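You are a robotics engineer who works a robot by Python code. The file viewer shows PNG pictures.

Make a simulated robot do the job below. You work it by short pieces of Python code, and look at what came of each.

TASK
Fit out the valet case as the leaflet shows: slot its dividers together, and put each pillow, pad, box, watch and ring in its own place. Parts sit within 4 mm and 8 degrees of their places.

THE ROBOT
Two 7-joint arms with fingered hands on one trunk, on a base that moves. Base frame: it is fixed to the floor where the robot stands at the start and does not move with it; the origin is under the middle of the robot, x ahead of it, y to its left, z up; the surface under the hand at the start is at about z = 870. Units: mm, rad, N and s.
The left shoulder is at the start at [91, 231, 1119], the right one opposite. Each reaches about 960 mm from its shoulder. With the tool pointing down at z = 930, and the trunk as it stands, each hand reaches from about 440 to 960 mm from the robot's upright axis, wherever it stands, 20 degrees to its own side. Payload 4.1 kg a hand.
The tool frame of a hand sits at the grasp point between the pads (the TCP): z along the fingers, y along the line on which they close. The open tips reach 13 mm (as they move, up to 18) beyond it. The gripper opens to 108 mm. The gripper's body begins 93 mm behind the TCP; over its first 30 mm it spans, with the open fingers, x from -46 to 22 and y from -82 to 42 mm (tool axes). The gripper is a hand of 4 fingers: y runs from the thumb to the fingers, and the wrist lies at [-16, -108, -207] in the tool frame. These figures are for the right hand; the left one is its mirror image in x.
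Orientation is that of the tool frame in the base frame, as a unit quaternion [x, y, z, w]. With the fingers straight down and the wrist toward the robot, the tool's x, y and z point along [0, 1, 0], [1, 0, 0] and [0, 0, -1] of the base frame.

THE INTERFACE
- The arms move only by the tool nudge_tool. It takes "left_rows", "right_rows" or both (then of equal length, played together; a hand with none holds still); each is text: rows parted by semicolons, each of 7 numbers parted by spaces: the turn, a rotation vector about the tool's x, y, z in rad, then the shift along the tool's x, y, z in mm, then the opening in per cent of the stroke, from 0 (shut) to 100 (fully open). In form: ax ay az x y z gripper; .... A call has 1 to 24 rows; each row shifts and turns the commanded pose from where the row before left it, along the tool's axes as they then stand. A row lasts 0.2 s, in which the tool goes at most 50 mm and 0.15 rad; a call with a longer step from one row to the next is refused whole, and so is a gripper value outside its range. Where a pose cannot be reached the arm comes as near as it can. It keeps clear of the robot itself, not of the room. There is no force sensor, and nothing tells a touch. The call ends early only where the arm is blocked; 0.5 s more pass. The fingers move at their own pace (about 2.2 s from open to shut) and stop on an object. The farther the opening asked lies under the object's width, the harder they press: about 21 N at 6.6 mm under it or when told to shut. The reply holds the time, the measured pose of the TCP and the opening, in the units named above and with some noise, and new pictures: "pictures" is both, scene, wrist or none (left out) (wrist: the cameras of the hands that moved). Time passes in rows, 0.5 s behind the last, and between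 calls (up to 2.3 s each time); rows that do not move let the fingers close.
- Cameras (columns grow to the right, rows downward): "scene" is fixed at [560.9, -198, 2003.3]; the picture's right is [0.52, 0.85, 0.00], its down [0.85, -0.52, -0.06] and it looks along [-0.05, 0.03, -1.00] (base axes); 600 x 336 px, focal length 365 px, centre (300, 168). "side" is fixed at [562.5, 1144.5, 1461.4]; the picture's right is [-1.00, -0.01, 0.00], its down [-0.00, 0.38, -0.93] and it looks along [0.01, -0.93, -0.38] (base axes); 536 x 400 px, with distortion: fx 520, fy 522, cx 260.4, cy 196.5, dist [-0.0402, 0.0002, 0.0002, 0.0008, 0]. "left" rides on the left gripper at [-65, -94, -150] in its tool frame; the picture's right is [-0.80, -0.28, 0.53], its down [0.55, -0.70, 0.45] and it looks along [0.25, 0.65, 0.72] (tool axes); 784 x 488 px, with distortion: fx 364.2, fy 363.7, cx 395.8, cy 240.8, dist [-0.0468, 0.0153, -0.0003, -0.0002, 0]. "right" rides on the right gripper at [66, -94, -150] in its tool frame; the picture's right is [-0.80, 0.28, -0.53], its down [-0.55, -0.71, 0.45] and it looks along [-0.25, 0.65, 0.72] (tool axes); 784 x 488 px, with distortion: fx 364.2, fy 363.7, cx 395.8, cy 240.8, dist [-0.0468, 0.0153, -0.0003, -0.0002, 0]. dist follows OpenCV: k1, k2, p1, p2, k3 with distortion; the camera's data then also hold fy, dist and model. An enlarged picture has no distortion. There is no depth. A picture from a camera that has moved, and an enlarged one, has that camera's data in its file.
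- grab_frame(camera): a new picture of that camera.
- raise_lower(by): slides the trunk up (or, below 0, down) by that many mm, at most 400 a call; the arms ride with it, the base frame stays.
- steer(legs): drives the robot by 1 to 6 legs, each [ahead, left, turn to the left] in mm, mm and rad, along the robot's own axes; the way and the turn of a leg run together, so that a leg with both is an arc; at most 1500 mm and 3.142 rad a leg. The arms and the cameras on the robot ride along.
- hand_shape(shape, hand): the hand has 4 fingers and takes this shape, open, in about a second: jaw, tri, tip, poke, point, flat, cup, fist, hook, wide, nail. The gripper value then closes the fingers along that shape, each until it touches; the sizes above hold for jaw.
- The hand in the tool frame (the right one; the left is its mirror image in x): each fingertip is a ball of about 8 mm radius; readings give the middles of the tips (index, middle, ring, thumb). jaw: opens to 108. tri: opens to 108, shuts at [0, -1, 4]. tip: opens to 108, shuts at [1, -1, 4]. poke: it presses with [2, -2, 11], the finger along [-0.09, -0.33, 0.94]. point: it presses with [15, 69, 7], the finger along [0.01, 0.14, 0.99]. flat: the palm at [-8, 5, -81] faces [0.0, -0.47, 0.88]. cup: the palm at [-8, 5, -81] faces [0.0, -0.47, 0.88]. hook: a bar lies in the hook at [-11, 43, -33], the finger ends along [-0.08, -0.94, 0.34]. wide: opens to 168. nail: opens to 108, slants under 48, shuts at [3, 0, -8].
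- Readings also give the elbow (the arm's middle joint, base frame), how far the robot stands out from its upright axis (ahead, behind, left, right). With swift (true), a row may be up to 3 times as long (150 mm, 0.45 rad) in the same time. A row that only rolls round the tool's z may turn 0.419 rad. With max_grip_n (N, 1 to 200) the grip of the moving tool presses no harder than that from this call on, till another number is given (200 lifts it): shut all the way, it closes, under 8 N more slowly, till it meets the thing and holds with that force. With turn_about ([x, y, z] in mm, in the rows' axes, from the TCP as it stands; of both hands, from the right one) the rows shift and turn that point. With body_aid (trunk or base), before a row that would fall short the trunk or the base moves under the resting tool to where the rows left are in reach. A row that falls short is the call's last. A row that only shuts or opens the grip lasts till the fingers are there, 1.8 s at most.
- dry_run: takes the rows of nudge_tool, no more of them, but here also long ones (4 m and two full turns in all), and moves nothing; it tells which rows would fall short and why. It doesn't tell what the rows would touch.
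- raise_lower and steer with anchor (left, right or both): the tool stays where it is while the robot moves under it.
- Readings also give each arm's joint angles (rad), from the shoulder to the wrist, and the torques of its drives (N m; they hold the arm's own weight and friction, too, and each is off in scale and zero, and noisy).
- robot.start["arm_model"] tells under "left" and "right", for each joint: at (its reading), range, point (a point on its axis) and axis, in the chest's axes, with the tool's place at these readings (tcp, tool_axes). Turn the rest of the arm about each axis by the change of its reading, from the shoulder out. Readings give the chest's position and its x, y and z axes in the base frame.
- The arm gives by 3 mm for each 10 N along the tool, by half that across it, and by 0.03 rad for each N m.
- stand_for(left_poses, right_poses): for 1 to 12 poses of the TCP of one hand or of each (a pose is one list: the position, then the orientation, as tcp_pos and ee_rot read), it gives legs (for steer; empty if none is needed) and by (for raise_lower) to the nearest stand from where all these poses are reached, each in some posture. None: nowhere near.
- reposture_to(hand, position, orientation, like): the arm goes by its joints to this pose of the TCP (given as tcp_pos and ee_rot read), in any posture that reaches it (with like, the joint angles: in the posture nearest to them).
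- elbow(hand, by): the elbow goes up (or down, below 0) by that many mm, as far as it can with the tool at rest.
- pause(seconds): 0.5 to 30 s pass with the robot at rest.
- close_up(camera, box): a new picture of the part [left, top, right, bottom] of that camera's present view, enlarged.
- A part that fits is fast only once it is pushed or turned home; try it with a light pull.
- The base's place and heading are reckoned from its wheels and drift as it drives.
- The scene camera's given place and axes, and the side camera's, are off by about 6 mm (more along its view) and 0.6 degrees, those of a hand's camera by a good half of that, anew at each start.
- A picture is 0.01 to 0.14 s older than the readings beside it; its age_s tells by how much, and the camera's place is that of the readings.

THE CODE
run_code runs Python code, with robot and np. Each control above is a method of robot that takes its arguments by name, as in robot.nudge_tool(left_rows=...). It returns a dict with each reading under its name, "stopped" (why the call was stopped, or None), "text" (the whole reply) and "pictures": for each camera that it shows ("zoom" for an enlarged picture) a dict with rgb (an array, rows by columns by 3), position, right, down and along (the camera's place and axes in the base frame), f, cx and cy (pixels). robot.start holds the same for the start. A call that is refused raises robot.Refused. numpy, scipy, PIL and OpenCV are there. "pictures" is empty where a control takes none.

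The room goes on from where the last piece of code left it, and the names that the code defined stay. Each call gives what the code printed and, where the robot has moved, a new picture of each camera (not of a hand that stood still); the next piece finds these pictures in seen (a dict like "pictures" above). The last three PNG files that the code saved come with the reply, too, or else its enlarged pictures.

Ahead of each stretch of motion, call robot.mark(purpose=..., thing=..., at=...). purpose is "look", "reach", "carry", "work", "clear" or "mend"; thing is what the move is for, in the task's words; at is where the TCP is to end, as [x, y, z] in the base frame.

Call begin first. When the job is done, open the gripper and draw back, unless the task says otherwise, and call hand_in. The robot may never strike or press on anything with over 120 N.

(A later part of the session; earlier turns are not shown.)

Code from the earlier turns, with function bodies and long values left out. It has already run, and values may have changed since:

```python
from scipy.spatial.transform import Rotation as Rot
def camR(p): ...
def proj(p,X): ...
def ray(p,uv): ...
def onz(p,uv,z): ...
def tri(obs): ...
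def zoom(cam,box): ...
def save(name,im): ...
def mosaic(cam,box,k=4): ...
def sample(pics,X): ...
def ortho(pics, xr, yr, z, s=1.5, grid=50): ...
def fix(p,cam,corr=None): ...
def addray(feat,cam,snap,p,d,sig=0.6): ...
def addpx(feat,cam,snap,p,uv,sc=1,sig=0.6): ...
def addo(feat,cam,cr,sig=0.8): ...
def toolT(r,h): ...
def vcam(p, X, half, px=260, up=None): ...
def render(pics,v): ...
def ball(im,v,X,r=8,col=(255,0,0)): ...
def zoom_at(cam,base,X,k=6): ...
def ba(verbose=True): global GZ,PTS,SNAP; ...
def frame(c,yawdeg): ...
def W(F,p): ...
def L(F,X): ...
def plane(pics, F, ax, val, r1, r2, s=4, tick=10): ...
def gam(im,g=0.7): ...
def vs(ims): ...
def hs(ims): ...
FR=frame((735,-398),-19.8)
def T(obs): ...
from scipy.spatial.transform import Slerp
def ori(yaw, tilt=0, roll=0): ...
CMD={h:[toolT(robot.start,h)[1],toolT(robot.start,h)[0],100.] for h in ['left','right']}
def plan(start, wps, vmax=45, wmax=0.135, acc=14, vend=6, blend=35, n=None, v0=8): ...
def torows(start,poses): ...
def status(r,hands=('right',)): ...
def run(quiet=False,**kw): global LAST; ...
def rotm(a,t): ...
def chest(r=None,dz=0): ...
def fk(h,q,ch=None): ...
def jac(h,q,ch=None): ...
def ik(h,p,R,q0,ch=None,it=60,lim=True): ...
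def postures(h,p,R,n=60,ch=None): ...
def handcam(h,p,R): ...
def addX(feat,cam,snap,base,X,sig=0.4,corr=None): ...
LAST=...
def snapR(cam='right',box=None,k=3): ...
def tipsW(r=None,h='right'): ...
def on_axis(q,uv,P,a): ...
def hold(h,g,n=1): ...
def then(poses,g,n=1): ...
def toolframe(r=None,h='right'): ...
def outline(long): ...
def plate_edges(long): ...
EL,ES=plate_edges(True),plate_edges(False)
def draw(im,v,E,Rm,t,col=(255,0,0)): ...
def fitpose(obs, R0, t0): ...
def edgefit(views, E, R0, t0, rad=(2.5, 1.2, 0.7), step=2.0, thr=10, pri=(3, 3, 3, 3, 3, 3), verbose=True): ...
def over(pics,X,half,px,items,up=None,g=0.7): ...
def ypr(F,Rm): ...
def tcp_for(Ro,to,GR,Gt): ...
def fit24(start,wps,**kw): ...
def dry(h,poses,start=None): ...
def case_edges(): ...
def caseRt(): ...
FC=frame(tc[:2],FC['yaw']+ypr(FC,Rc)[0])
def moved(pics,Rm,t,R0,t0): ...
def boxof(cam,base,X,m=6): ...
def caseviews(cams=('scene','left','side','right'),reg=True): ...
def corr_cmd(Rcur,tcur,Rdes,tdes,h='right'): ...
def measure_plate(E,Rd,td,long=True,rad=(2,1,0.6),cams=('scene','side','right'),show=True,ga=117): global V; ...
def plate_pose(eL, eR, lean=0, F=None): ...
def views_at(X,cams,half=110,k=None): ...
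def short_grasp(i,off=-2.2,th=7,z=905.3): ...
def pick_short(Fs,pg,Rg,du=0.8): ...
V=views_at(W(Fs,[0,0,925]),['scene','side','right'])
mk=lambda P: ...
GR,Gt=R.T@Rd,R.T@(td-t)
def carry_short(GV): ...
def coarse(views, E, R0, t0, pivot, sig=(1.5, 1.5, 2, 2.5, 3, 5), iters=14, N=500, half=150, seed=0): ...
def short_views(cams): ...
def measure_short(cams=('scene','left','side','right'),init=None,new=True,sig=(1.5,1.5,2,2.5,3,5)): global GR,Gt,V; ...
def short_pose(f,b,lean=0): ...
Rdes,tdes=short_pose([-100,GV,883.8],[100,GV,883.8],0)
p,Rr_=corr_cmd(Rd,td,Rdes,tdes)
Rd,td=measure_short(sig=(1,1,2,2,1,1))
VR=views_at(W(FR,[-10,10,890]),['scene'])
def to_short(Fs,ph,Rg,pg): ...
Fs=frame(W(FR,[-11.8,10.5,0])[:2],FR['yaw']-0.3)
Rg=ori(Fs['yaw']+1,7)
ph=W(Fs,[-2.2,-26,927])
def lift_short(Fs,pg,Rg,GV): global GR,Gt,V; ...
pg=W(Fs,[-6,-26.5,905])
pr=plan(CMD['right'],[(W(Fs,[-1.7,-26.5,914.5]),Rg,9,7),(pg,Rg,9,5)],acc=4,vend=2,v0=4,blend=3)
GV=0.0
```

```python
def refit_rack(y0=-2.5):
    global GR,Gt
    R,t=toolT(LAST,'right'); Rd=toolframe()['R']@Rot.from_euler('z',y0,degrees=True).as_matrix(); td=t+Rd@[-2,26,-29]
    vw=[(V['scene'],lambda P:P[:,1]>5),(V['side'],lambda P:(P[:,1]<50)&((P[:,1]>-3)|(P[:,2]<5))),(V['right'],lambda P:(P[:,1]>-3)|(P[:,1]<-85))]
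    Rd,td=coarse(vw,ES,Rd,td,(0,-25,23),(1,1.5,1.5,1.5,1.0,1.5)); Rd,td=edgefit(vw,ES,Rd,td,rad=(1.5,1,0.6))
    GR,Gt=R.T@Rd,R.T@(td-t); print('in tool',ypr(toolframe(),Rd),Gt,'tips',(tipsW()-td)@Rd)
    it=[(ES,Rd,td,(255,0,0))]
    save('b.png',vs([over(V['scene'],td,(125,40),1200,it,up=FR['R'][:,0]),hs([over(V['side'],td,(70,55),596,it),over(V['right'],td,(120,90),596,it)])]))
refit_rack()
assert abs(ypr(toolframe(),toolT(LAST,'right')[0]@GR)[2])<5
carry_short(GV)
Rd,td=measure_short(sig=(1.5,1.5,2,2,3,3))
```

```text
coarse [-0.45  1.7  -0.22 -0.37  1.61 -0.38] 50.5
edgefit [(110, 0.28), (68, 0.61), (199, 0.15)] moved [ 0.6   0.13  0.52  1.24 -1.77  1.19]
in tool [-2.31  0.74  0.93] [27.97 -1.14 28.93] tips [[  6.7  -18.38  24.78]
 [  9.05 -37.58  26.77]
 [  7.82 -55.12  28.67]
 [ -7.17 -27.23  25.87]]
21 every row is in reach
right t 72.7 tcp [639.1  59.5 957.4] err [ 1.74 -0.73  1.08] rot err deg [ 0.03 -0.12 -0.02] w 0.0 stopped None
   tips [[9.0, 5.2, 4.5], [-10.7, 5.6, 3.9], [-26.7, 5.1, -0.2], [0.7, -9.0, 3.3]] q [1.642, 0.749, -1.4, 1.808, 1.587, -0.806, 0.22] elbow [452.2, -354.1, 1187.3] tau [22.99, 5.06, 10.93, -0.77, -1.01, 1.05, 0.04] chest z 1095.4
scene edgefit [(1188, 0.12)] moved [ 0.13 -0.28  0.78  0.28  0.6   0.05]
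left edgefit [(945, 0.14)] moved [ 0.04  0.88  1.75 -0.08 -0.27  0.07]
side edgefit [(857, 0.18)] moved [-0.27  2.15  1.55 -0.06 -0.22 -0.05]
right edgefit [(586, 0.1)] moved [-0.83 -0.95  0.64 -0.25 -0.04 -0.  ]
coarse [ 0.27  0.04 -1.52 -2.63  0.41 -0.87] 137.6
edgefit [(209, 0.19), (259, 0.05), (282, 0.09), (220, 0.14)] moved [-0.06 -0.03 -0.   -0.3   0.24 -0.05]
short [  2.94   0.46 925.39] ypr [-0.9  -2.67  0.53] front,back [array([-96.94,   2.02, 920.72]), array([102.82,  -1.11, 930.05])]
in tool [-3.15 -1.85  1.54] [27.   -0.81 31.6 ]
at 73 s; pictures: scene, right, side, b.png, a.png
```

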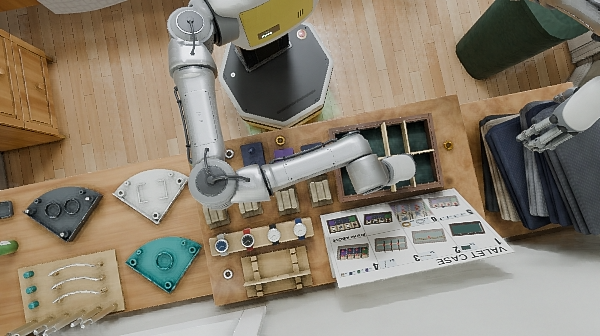

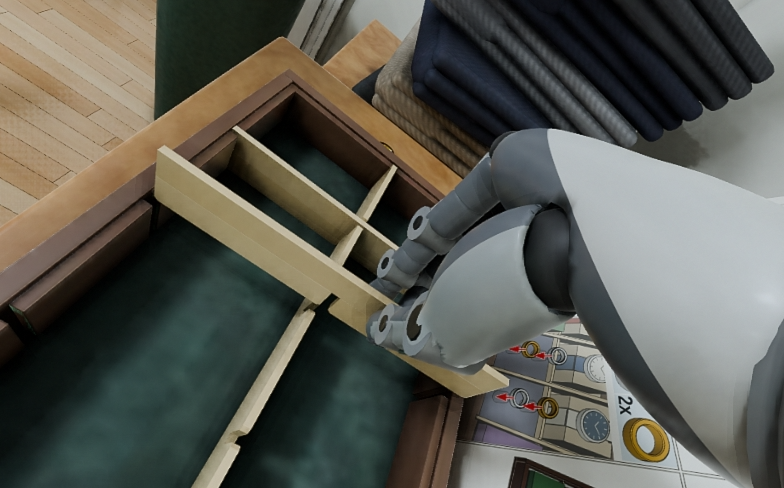

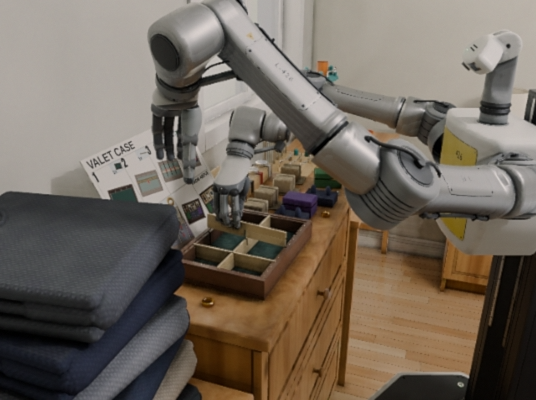

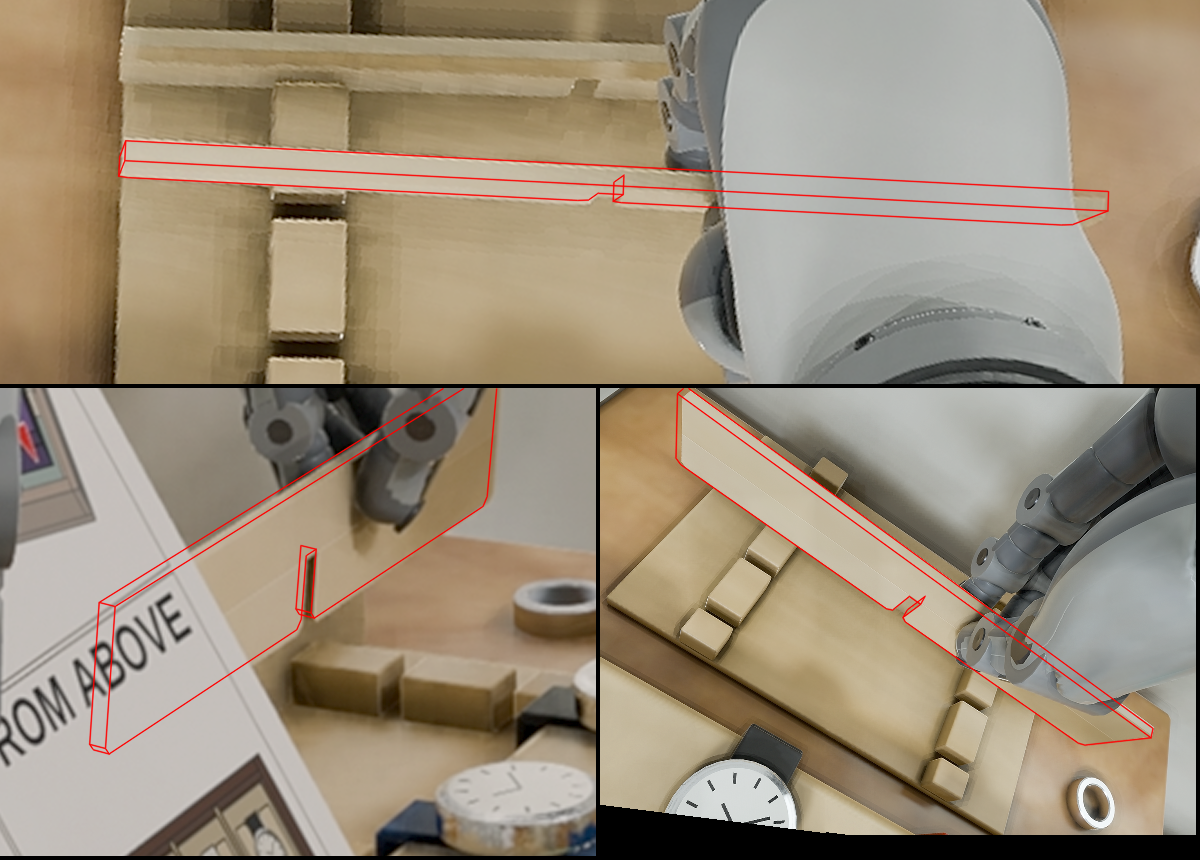

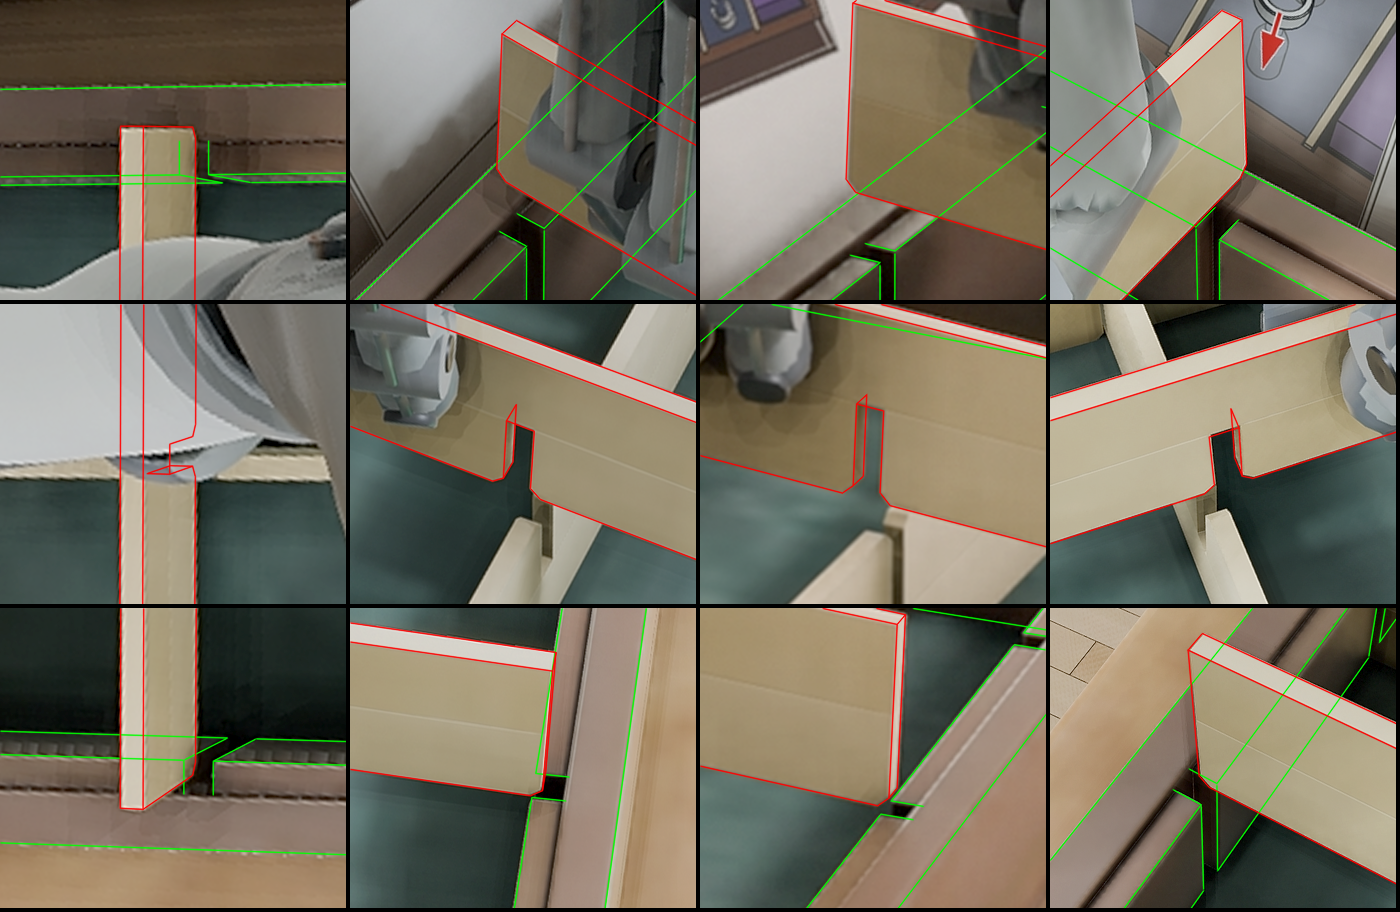

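```python
cur=(Rd,td)
Rd,td=measure_short(init=cur,sig=(1,1,1,1,1,1))
def front_in(GV):
    f=L(FC,td+Rd@[0,100,0]); 
    R1,t1=short_pose([-99.8,GV+0.3*np.sign(f[1]-GV),min(f[2],920)],[100.2,GV,925.5]); R2,t2=short_pose([-100,GV-0.3*np.sign(f[1]-GV),916],[100,GV,923.5])
    run(right=plan(CMD['right'],[(*corr_cmd(Rd,td,R1,t1),0,5),(*corr_cmd(Rd,td,R2,t2),0,2.5)],acc=3,vend=1.5,v0=3,blend=0))
front_in(GV)
Rd,td=measure_short(sig=(1,1,1.5,2,2,1.5))
```

```text
scene edgefit [(1196, 0.12)] moved [ 0.13 -0.27  0.78  0.27  0.59  0.05]
left edgefit [(947, 0.15)] moved [ 0.04  0.87  1.74 -0.09 -0.28  0.07]
side edgefit [(863, 0.17)] moved [-0.27  2.09  1.52 -0.06 -0.23 -0.04]
right edgefit [(581, 0.1)] moved [-0.83 -0.94  0.65 -0.26 -0.04 -0.  ]
coarse [-0.04 -0.07  0.01 -0.05 -0.08  0.02] 134.8
edgefit [(209, 0.18), (258, 0.05), (282, 0.09), (220, 0.14)] moved [-0.07  0.05  0.   -0.08  0.13 -0.04]
short [  2.94   0.45 925.38] ypr [-0.9  -2.67  0.52] front,back [array([-96.93,   2.01, 920.72]), array([102.82,  -1.11, 930.04])]
in tool [-3.15 -1.85  1.54] [26.99 -0.81 31.6 ]
right t 74.0 tcp [634.6  60.5 951.6] err [-0.1  -0.33  1.12] rot err deg [-0.    0.06  0.25] w 0.0 stopped None
   tips [[8.5, 5.1, 4.5], [-10.7, 5.6, 3.9], [-26.7, 5.1, -0.2], [0.7, -9.0, 3.3]] q [1.625, 0.75, -1.391, 1.812, 1.602, -0.798, 0.187] elbow [449.6, -358.7, 1180.3] tau [23.03, 5.54, 10.57, -0.4, -0.9, 1.05, 0.03] chest z 1095.4
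scene edgefit [(1164, 0.12)] moved [ 0.15 -0.31  0.88  0.26  0.63  0.06]
left edgefit [(926, 0.14)] moved [ 0.08  0.96  1.84 -0.06 -0.28  0.08]
side edgefit [(861, 0.21)] moved [-0.23  1.34  1.13 -0.19 -0.29 -0.07]
right edgefit [(587, 0.1)] moved [-0.65  0.24  0.67 -0.16 -0.07  0.14]
coarse [-0.59 -0.77 -0.45  1.5  -0.91  1.32] 134.2
edgefit [(210, 0.18), (268, 0.05), (280, 0.1), (220, 0.13)] moved [ 0.08 -0.01  0.06 -0.11  0.03 -0.04]
short [ -1.68  -1.48 920.16] ypr [ 1.67 -0.51 -0.72] front,back [array([-101.63,   -4.39,  919.27]), array([ 98.27,   1.43, 921.05])]
in tool [-1.87 -0.33  0.72] [26.78 -1.61 31.3 ]
at 74 s; pictures: scene, right, side, a.png
```

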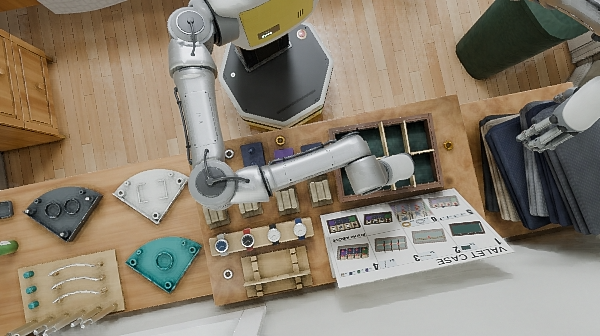

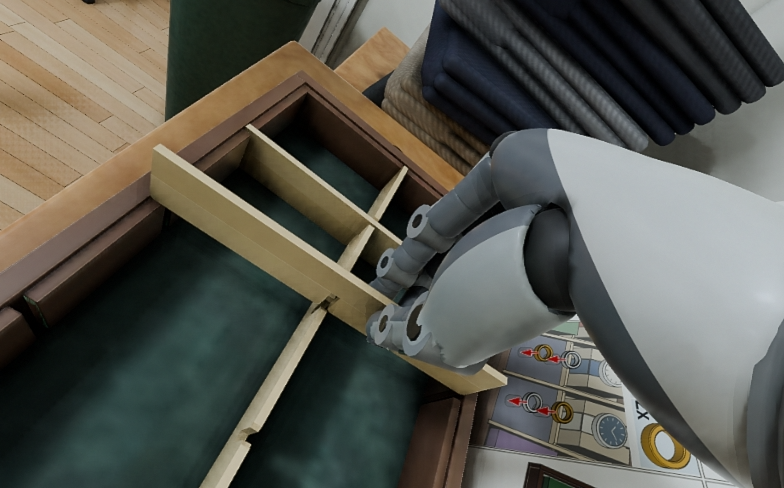

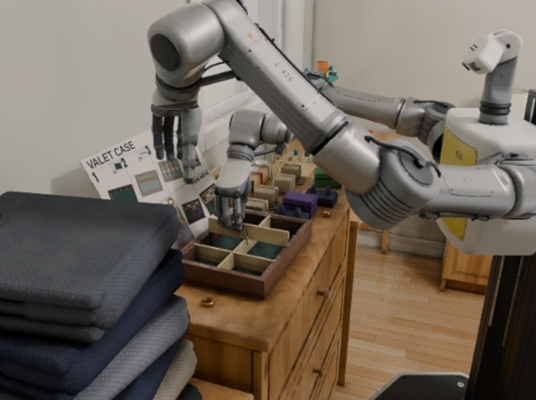

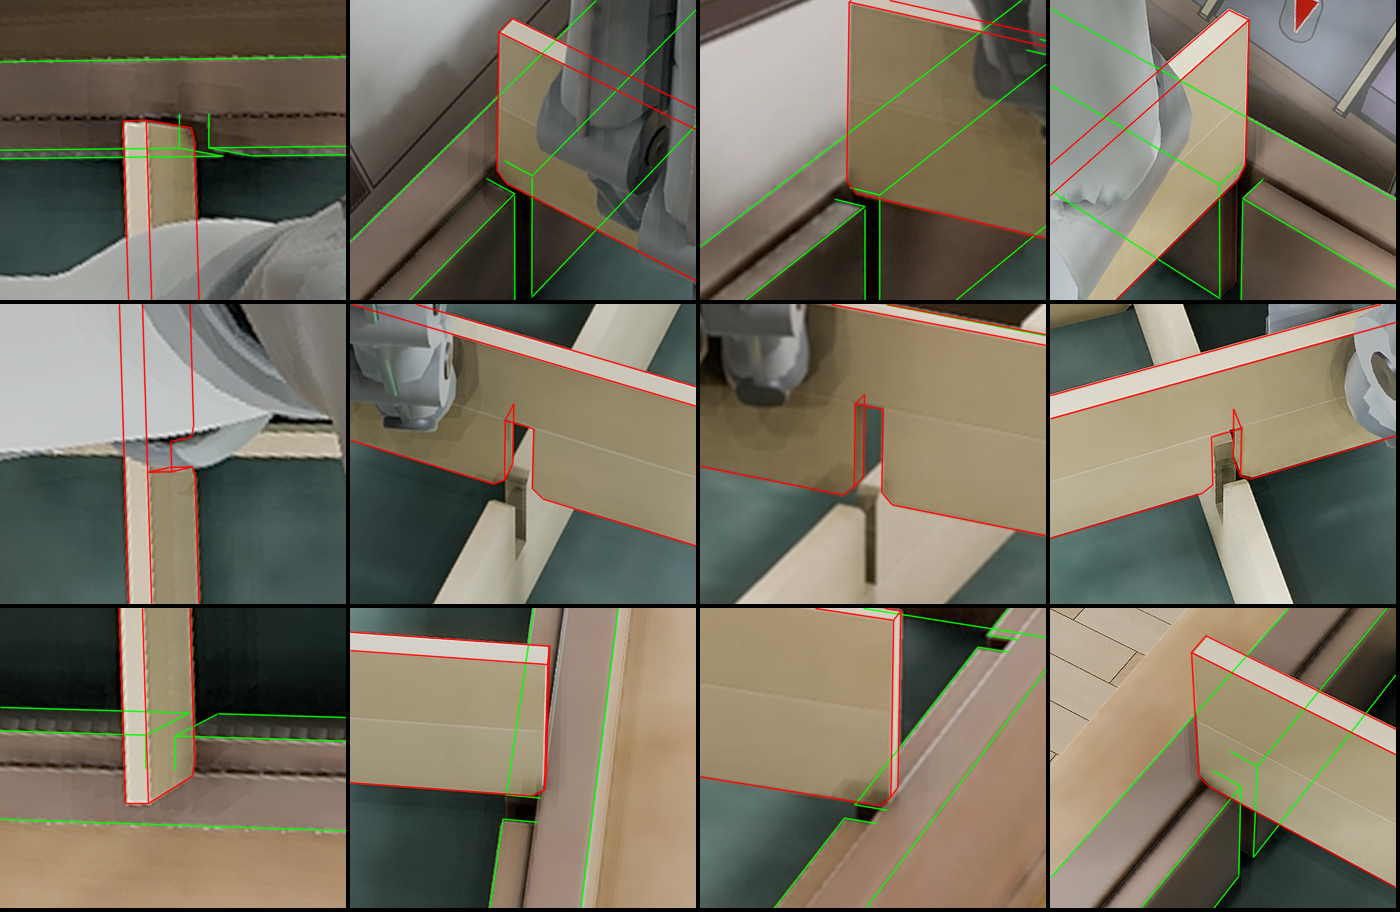

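```python
R1,t1=short_pose([-100,GV-1.0,918.3],[100,GV+0.2,921.8]); R2,t2=short_pose([-100,GV+0.8,915.8],[100,GV,921.3])
r=run(right=plan(CMD['right'],[(*corr_cmd(Rd,td,R1,t1),0,3),(*corr_cmd(Rd,td,R2,t2),0,1.5)],acc=3,vend=1.5,v0=2,blend=0))
Rd,td=measure_short(sig=(1,1,1.5,2,2,1.5))
```

```text
right t 76.1 tcp [637.2  61.5 948.6] err [ 0.88 -0.16 -0.73] rot err deg [-0.16 -0.26 -0.06] w 0.0 stopped None
   tips [[8.5, 5.1, 4.5], [-10.5, 7.2, 3.6], [-26.7, 5.1, -0.2], [0.7, -9.0, 3.3]] q [1.646, 0.749, -1.433, 1.827, 1.536, -0.784, 0.271] elbow [446.8, -354.8, 1188.2] tau [22.43, 5.15, 10.9, -0.91, -1.0, 1.09, 0.14] chest z 1096.1
scene edgefit [(1187, 0.12)] moved [ 0.1  -0.19  0.37  0.39  0.51  0.02]
left edgefit [(930, 0.15)] moved [ 0.1   0.96  1.79 -0.03 -0.23  0.07]
side edgefit [(839, 0.2)] moved [-0.24  1.66  1.26 -0.1  -0.26 -0.06]
right edgefit [(591, 0.11)] moved [-0.61  1.33 -0.44 -0.09 -0.   -0.08]
coarse [-0.84  0.47  0.71  0.22 -0.23  0.41] 130.0
edgefit [(209, 0.1), (261, 0.04), (277, 0.1), (221, 0.11)] moved [ 0.01 -0.04  0.01 -0.13  0.02 -0.06]
short [  0.48   0.1  917.33] ypr [-0.17 -1.73 -0.13] front,back [array([-99.47,   0.39, 914.3 ]), array([100.44,  -0.19, 920.35])]
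in tool [-1.5  -0.12  0.57] [27.35 -2.54 30.48]
at 76 s; pictures: scene, side, a.png
```

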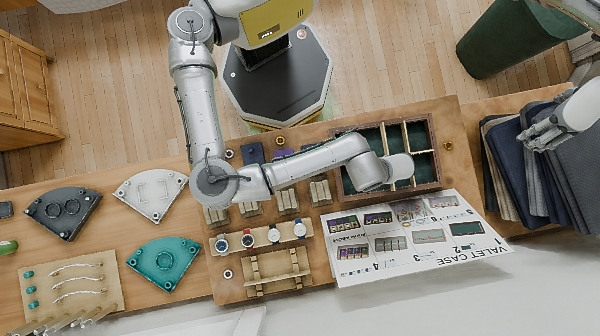

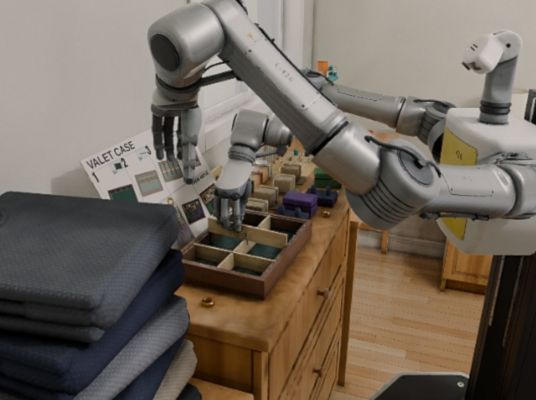

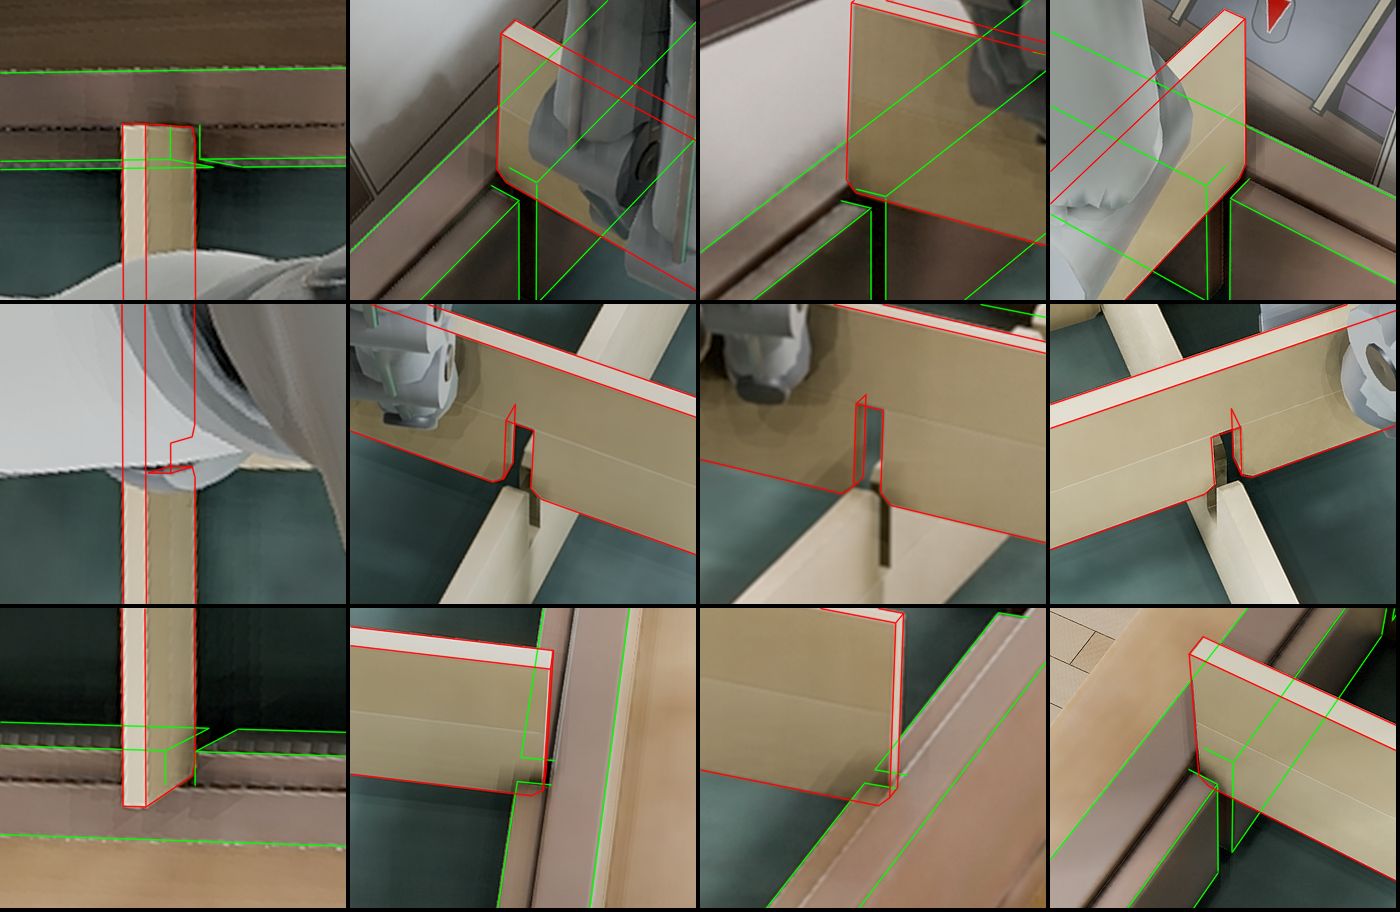

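```python
def back_in_and_home(GV):
    global Rd,td
    Rdes,tdes=short_pose([-100,GV,911.5],[100,GV,912.5],0)
    run(right=plan(CMD['right'],[(*corr_cmd(Rd,td,Rdes,tdes),0,3.5)],acc=3,vend=2,v0=2))
    Rd,td=measure_short(sig=(1,1,2,2.5,2,1.5))
    e=[L(FC,td+Rd@[0,a,0]) for a in(100,-100)]
    if max(e[0][2],e[1][2])>916.3: print('not in yet'); return
    Rdes,tdes=short_pose([-100,GV,883.6],[100,GV,883.6],0)
    run(right=plan(CMD['right'],[(*corr_cmd(Rd,td,Rdes,tdes),0,6)],acc=3,vend=2,v0=3))
    Rd,td=measure_short(sig=(1,1,2,2,1,1))
back_in_and_home(GV)
VR=views_at(W(FR,[-10,10,890]),['scene'])
save('b.png',gam(plane(VR['scene'],FR,'z',912.4,(-30,60),(-150,130),5)))
```

```text
right t 77.1 tcp [636.4  60.6 942.8] err [-0.22 -0.98 -0.54] rot err deg [-0.24  0.27  0.03] w 0.0 stopped None
   tips [[8.5, 5.1, 4.5], [-10.5, 7.2, 3.6], [-26.7, 5.1, -0.2], [0.7, -9.0, 3.3]] q [1.635, 0.738, -1.422, 1.801, 1.581, -0.791, 0.236] elbow [448.0, -352.9, 1184.9] tau [22.31, 5.09, 10.76, -0.58, -1.06, 0.91, 0.03] chest z 1096.1
scene edgefit [(1157, 0.12)] moved [ 0.13 -0.29  0.83  0.27  0.59  0.05]
left edgefit [(921, 0.15)] moved [ 0.16  0.95  1.85 -0.04 -0.26  0.08]
side edgefit [(816, 0.2)] moved [-0.27  2.81  1.84  0.04 -0.19 -0.  ]
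right edgefit [(579, 0.11)] moved [-1.52  0.37  0.84 -0.12  0.03  0.04]
coarse [ 1.61 -0.7   0.74 -0.26  0.   -0.18] 124.6
edgefit [(216, 0.17), (262, 0.05), (270, 0.11), (220, 0.18)] moved [ 0.16  0.09  0.1   0.09 -0.04  0.03]
short [ -0.     0.47 913.16] ypr [-0.07 -0.09  0.23] front,back [array([-100.  ,    0.6 ,  913.01]), array([100.  ,   0.34, 913.31])]
in tool [-1.67 -0.38  0.52] [26.38 -0.72 29.77]
right t 78.6 tcp [636.   61.  915.6] err [-0.45 -0.04  1.85] rot err deg [-0.08 -0.03 -0.16] w 0.0 stopped None
   tips [[8.5, 5.1, 4.5], [-10.2, 6.7, 3.6], [-26.7, 5.1, -0.2], [0.7, -9.0, 3.3]] q [1.588, 0.728, -1.445, 1.813, 1.508, -0.754, 0.262] elbow [454.2, -358.8, 1166.8] tau [19.67, 4.71, 8.93, 0.23, -0.72, 0.88, 0.06] chest z 1096.2
scene edgefit [(1195, 0.11)] moved [ 0.09 -0.26  0.69  0.29  0.5   0.02]
left edgefit [(914, 0.14)] moved [ 0.56  0.44  0.97  0.03 -0.31  0.05]
side edgefit [(834, 0.18)] moved [-0.25  2.31  1.63  0.01 -0.24  0.03]
right edgefit [(527, 0.11)] moved [-1.03  0.12  1.3  -0.23 -0.16  0.09]
coarse [-0.23 -1.43 -1.88  0.44 -3.51  0.07] 103.2
edgefit [(191, 0.1), (202, 0.07), (203, 0.06), (177, 0.11)] moved [-0.58 -2.26  0.29 -6.09  2.25 -0.02]
short [  1.12  -0.17 884.54] ypr [-0.13  0.08 -0.06] front,back [array([-98.88,   0.06, 884.68]), array([101.12,  -0.39, 884.41])]
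in tool [-1.61 -0.09  0.73] [24.83 -1.94 31.1 ]
at 79 s; pictures: scene, right, side, a.png, b.png
```

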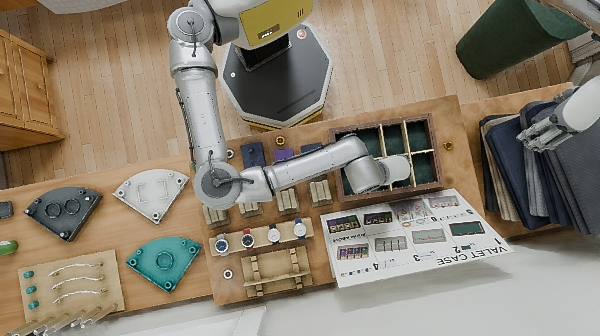

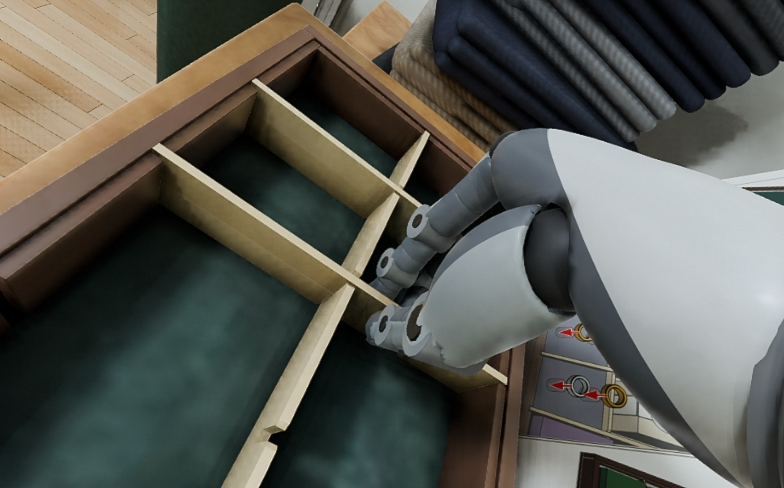

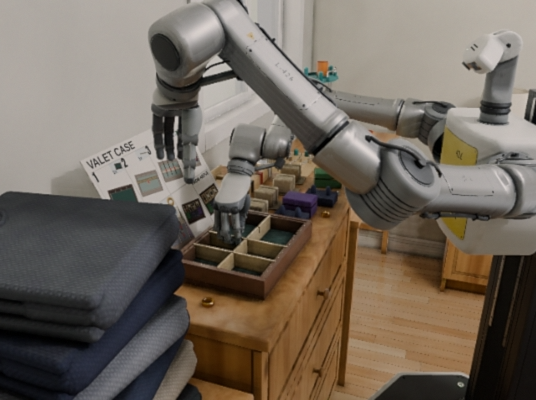

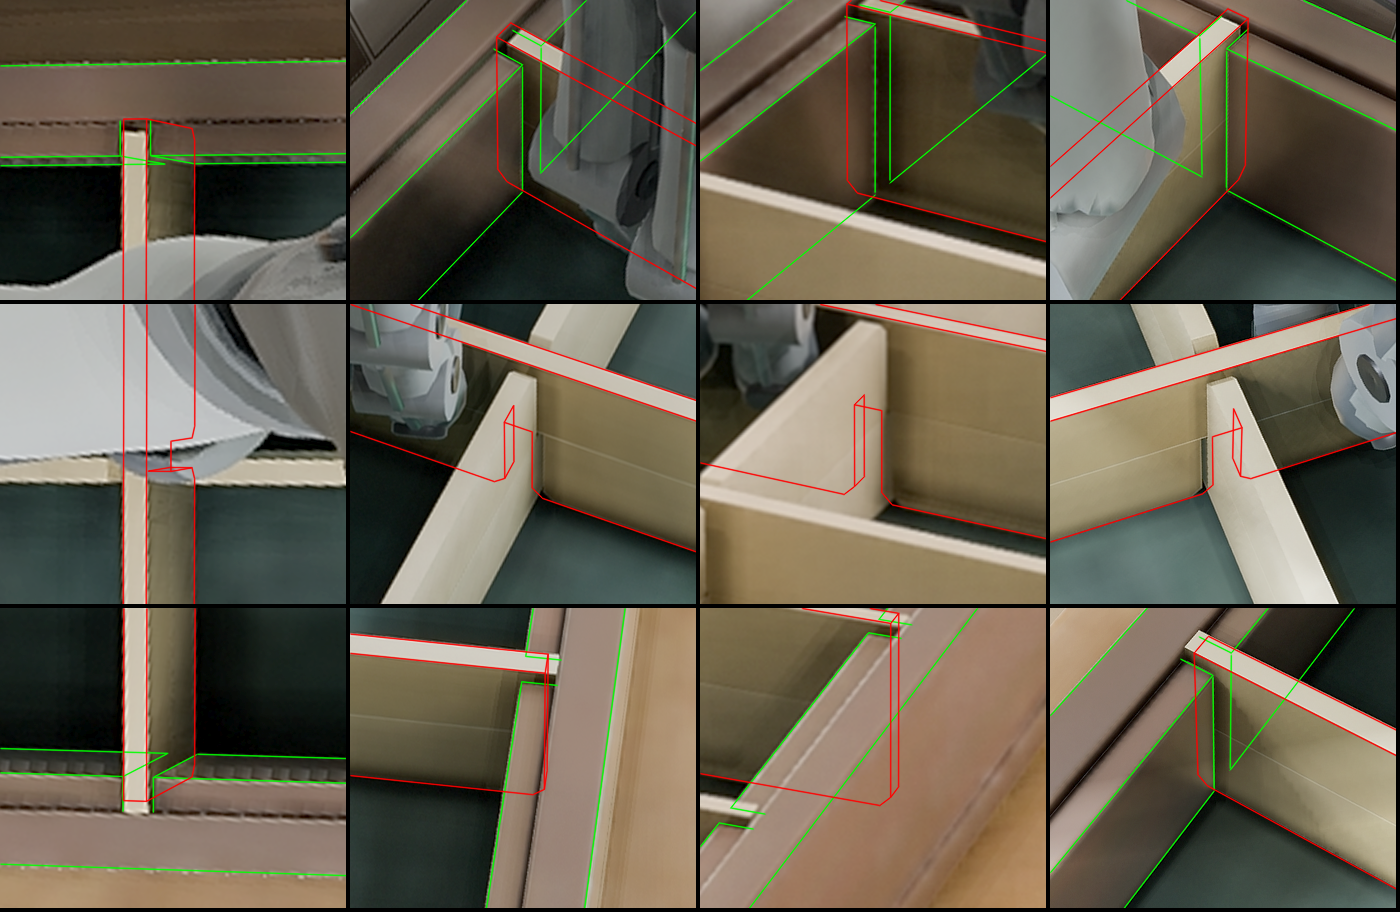

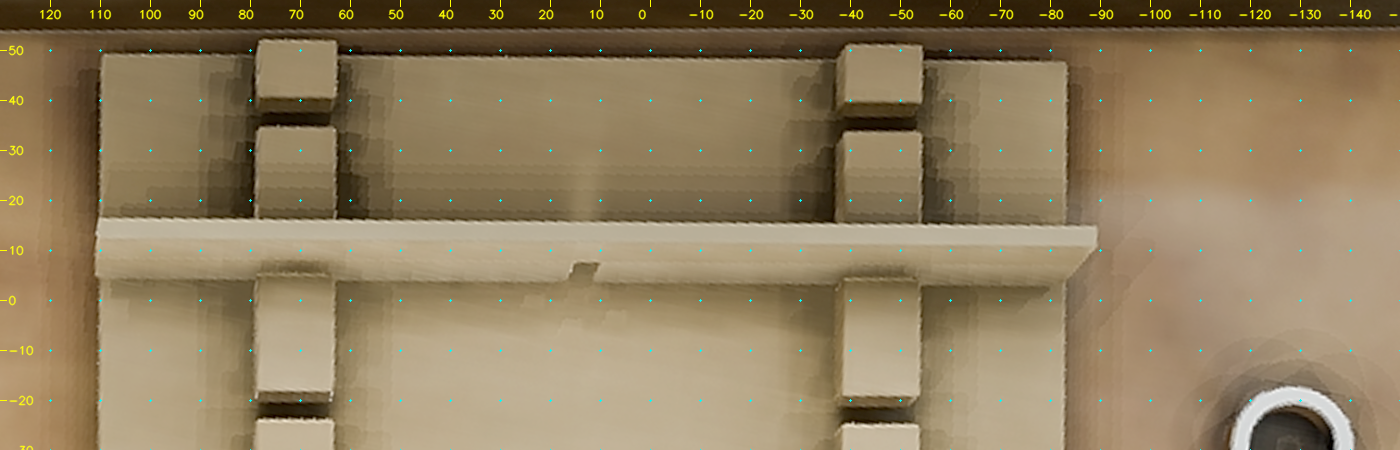

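```python
Fs=frame(W(FR,[13.7,10.6,0])[:2],FR['yaw']-0.45); Rg=ori(Fs['yaw']+1.5,4)
ph=W(Fs,[-0.5,-25,927]); pg=W(Fs,[-0.5,-25,904.5])
to_short(Fs,ph,Rg,pg)
pr=plan(CMD['right'],[(pg,Rg,9,9)],acc=4,vend=2,v0=4)
r=run(right=then(pr,0),max_grip_n=9)
GV=-70.85
robot.mark(purpose='carry',thing='short divider',at=W(FC,[26,GV,913]).tolist())
run(right=plan(CMD['right'],[(pg+Fs['R']@[-2,0,44],Rg,0,10)],acc=3,vend=4,v0=3))
V=views_at(toolT(LAST,'right')[1],['scene','side','right'],130)
refit_rack(-2)
```

```text
23 every row is in reach
right t 85.4 tcp [ 740.8 -415.9  928.3] err [-1.56  0.05  1.3 ] rot err deg [ 0.15 -0.13 -0.14] w 9.4 stopped None
   tips [[9.1, 11.8, 4.4], [-10.3, 11.6, 4.3], [-27.5, 13.3, 1.0], [0.2, -14.0, 3.1]] q [1.422, 1.34, -1.534, 1.778, 0.974, -1.011, 1.342] elbow [311.7, -544.9, 1173.5] tau [19.09, 7.45, 10.75, -0.35, -1.33, 0.44, 0.07] chest z 1092.4
[[  9.88 -16.1  924.78]
 [ 10.14 -35.5  924.8 ]
 [ 12.01 -52.67 928.16]
 [-15.72 -25.61 924.21]]
right t 87.4 tcp [ 743.9 -416.7  906.1] err [ 1.54 -0.75  1.6 ] rot err deg [ 0.15 -0.13 -0.05] w 0.0 stopped None
   tips [[9.5, 6.5, 3.5], [-9.5, 6.8, 3.7], [-28.4, 5.0, 1.0], [0.8, -9.7, 3.7]] q [1.381, 1.323, -1.536, 1.768, 0.93, -0.986, 1.368] elbow [312.7, -544.7, 1159.1] tau [18.51, 7.07, 10.49, -0.19, -1.2, 0.56, 0.05] chest z 1092.4
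right t 89.1 tcp [ 741.  -415.9  949.6] err [ 0.52 -0.64  1.1 ] rot err deg [ 0.15 -0.13 -0.14] w 0.0 stopped None
   tips [[9.5, 7.3, 5.2], [-10.2, 6.8, 3.7], [-28.4, 5.0, 1.0], [0.8, -8.4, 3.6]] q [1.463, 1.354, -1.536, 1.785, 1.014, -1.031, 1.318] elbow [304.7, -543.2, 1179.7] tau [19.95, 5.91, 10.14, -0.63, -1.28, 0.44, -0.01] chest z 1092.8
coarse [-1.17 -1.15  1.14 -1.31  1.45 -2.25] 46.5
edgefit [(115, 0.06), (38, 0.41), (221, 0.06)] moved [ 0.28  0.08 -1.24  0.49  0.27  0.08]
in tool [-4.19 -1.14  1.67] [24.55 -1.79 29.68] tips [[  9.45 -14.83  24.48]
 [ 10.36 -34.54  25.62]
 [  9.83 -52.87  27.94]
 [ -5.6  -24.69  25.45]]
at 89 s; pictures: scene, right, side, a.png, b.png
```

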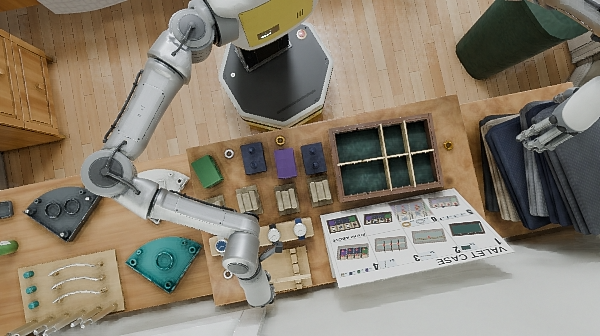

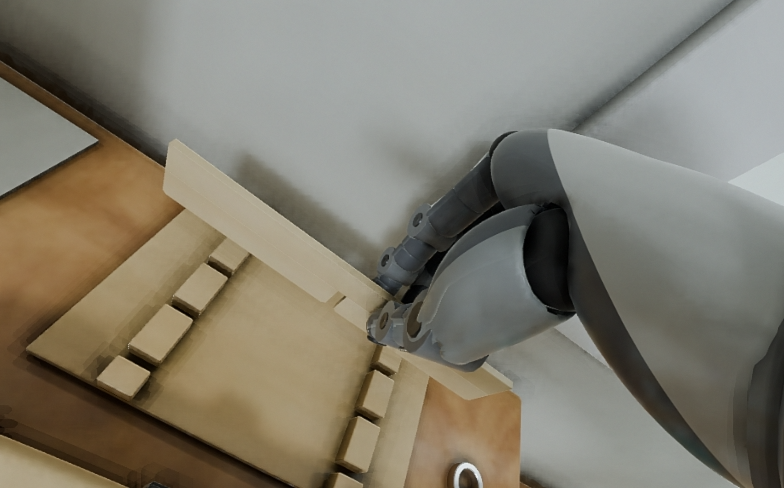

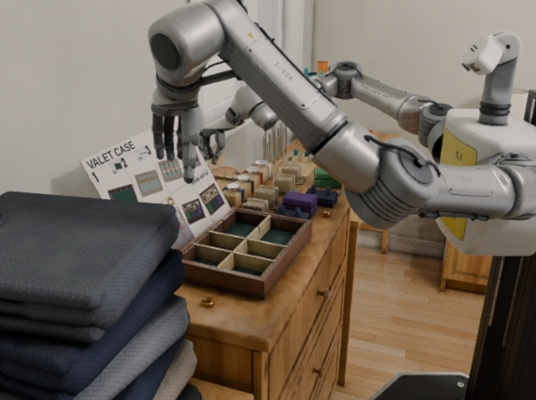

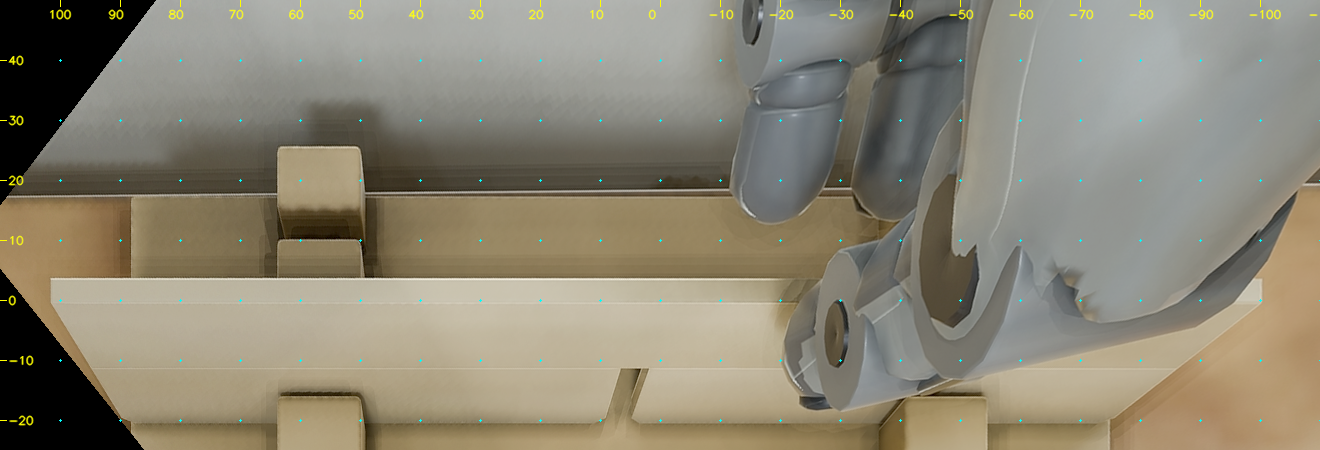

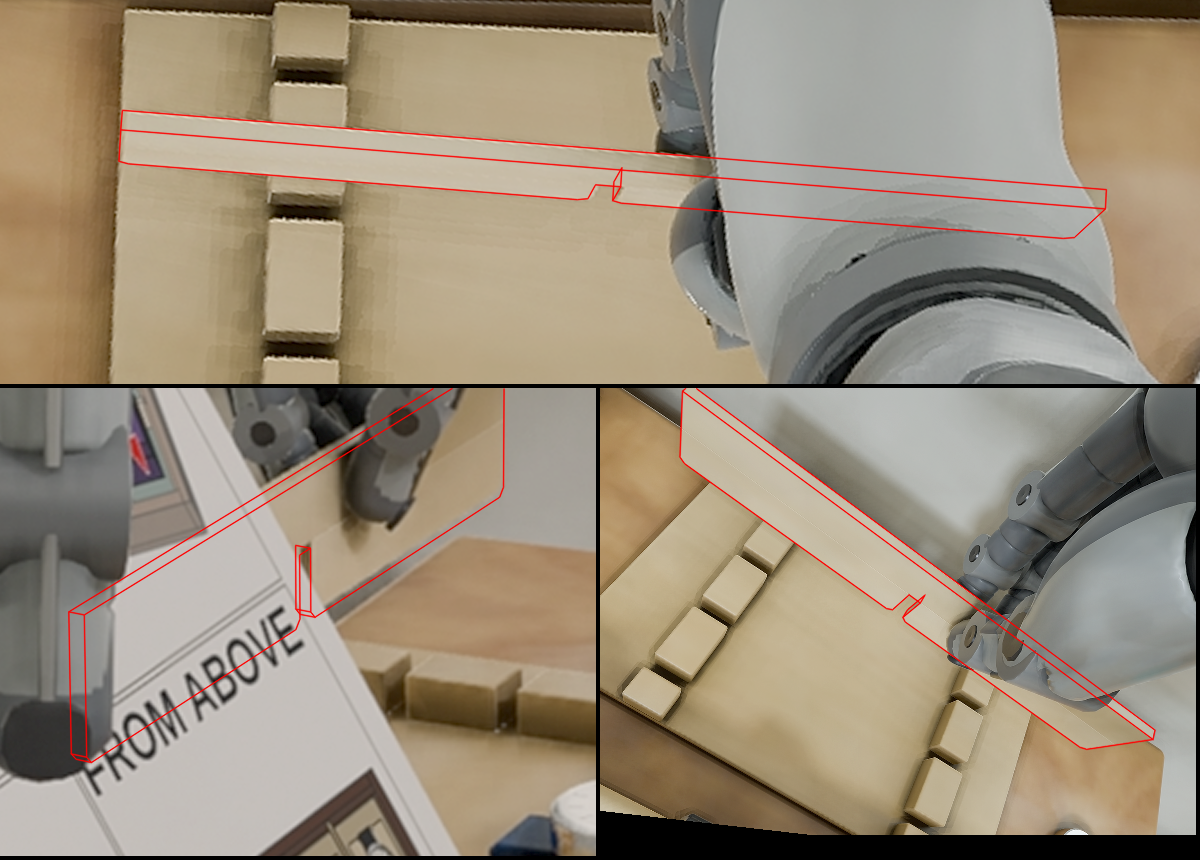

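```python
Tf=np.array([[0,1,0],[1,0,0],[0,0,-1.]])
GR=Tf@Rot.from_euler('ZXY',[-3,-1.5,1.2],degrees=True).as_matrix(); Gt=np.array([24.5,-1.4,31.0])
def carry_short(GV):
    pH,RH=tcp_for(*short_pose([-100,GV,923.5],[100,GV,928]),GR,Gt)
    sl=Slerp([0,1],Rot.from_matrix([CMD['right'][1],RH]))
    pr=fit24(CMD['right'],[(CMD['right'][0]+FR['R']@[-35,0,40],sl(0.03).as_matrix(),0,22),(W(FR,[-215,100,1000]),sl(0.55).as_matrix(),0,42),(pH+[0,0,36],RH,0,42),(pH,RH,0,10)],acc=8,vend=2,v0=6,blend=[25,70,26])
    d=dry('right',pr); print(len(pr),d); assert 'every row' in d
    run(right=pr)
carry_short(GV)
Rd,td=measure_short(sig=(1.5,1.5,2,2,2,2.5))
```

```text
22 every row is in reach
right t 94.7 tcp [608.1  -4.2 955.6] err [ 0.36 -0.27 -1.11] rot err deg [-0.04  0.18 -0.15] w 0.0 stopped None
   tips [[8.0, 6.9, 5.2], [-10.2, 6.8, 3.7], [-27.6, 4.3, 0.0], [1.1, -9.2, 4.4]] q [1.621, 0.932, -1.41, 1.979, 1.634, -0.773, 0.182] elbow [418.2, -417.4, 1193.3] tau [21.37, 5.41, 10.18, -0.83, -0.91, 1.03, -0.01] chest z 1090.9
scene edgefit [(1109, 0.12)] moved [ 0.11 -0.19  0.49  0.31  0.52  0.03]
left edgefit [(855, 0.16)] moved [ 0.38  1.29  4.98  0.49 -1.02  0.58]
side edgefit [(781, 0.12)] moved [-0.31  2.8   2.    0.03 -0.28  0.14]
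right edgefit [(775, 0.08)] moved [-0.89  0.75  0.35 -0.16  0.03 -0.09]
coarse [ 1.21 -0.43  1.14 -0.99 -0.55 -0.62] 131.1
edgefit [(207, 0.14), (246, 0.34), (280, 0.09), (215, 0.09)] moved [-0.28  0.17  0.13  0.2  -0.18 -0.01]
short [  0.84 -69.21 925.57] ypr [-0.79 -2.17 -0.61] front,back [array([-99.08, -67.84, 921.79]), array([100.76, -70.58, 929.36])]
in tool [-3.61 -2.55  0.48] [23.92  0.34 30.17]
at 95 s; pictures: scene, right, side, a.png
```

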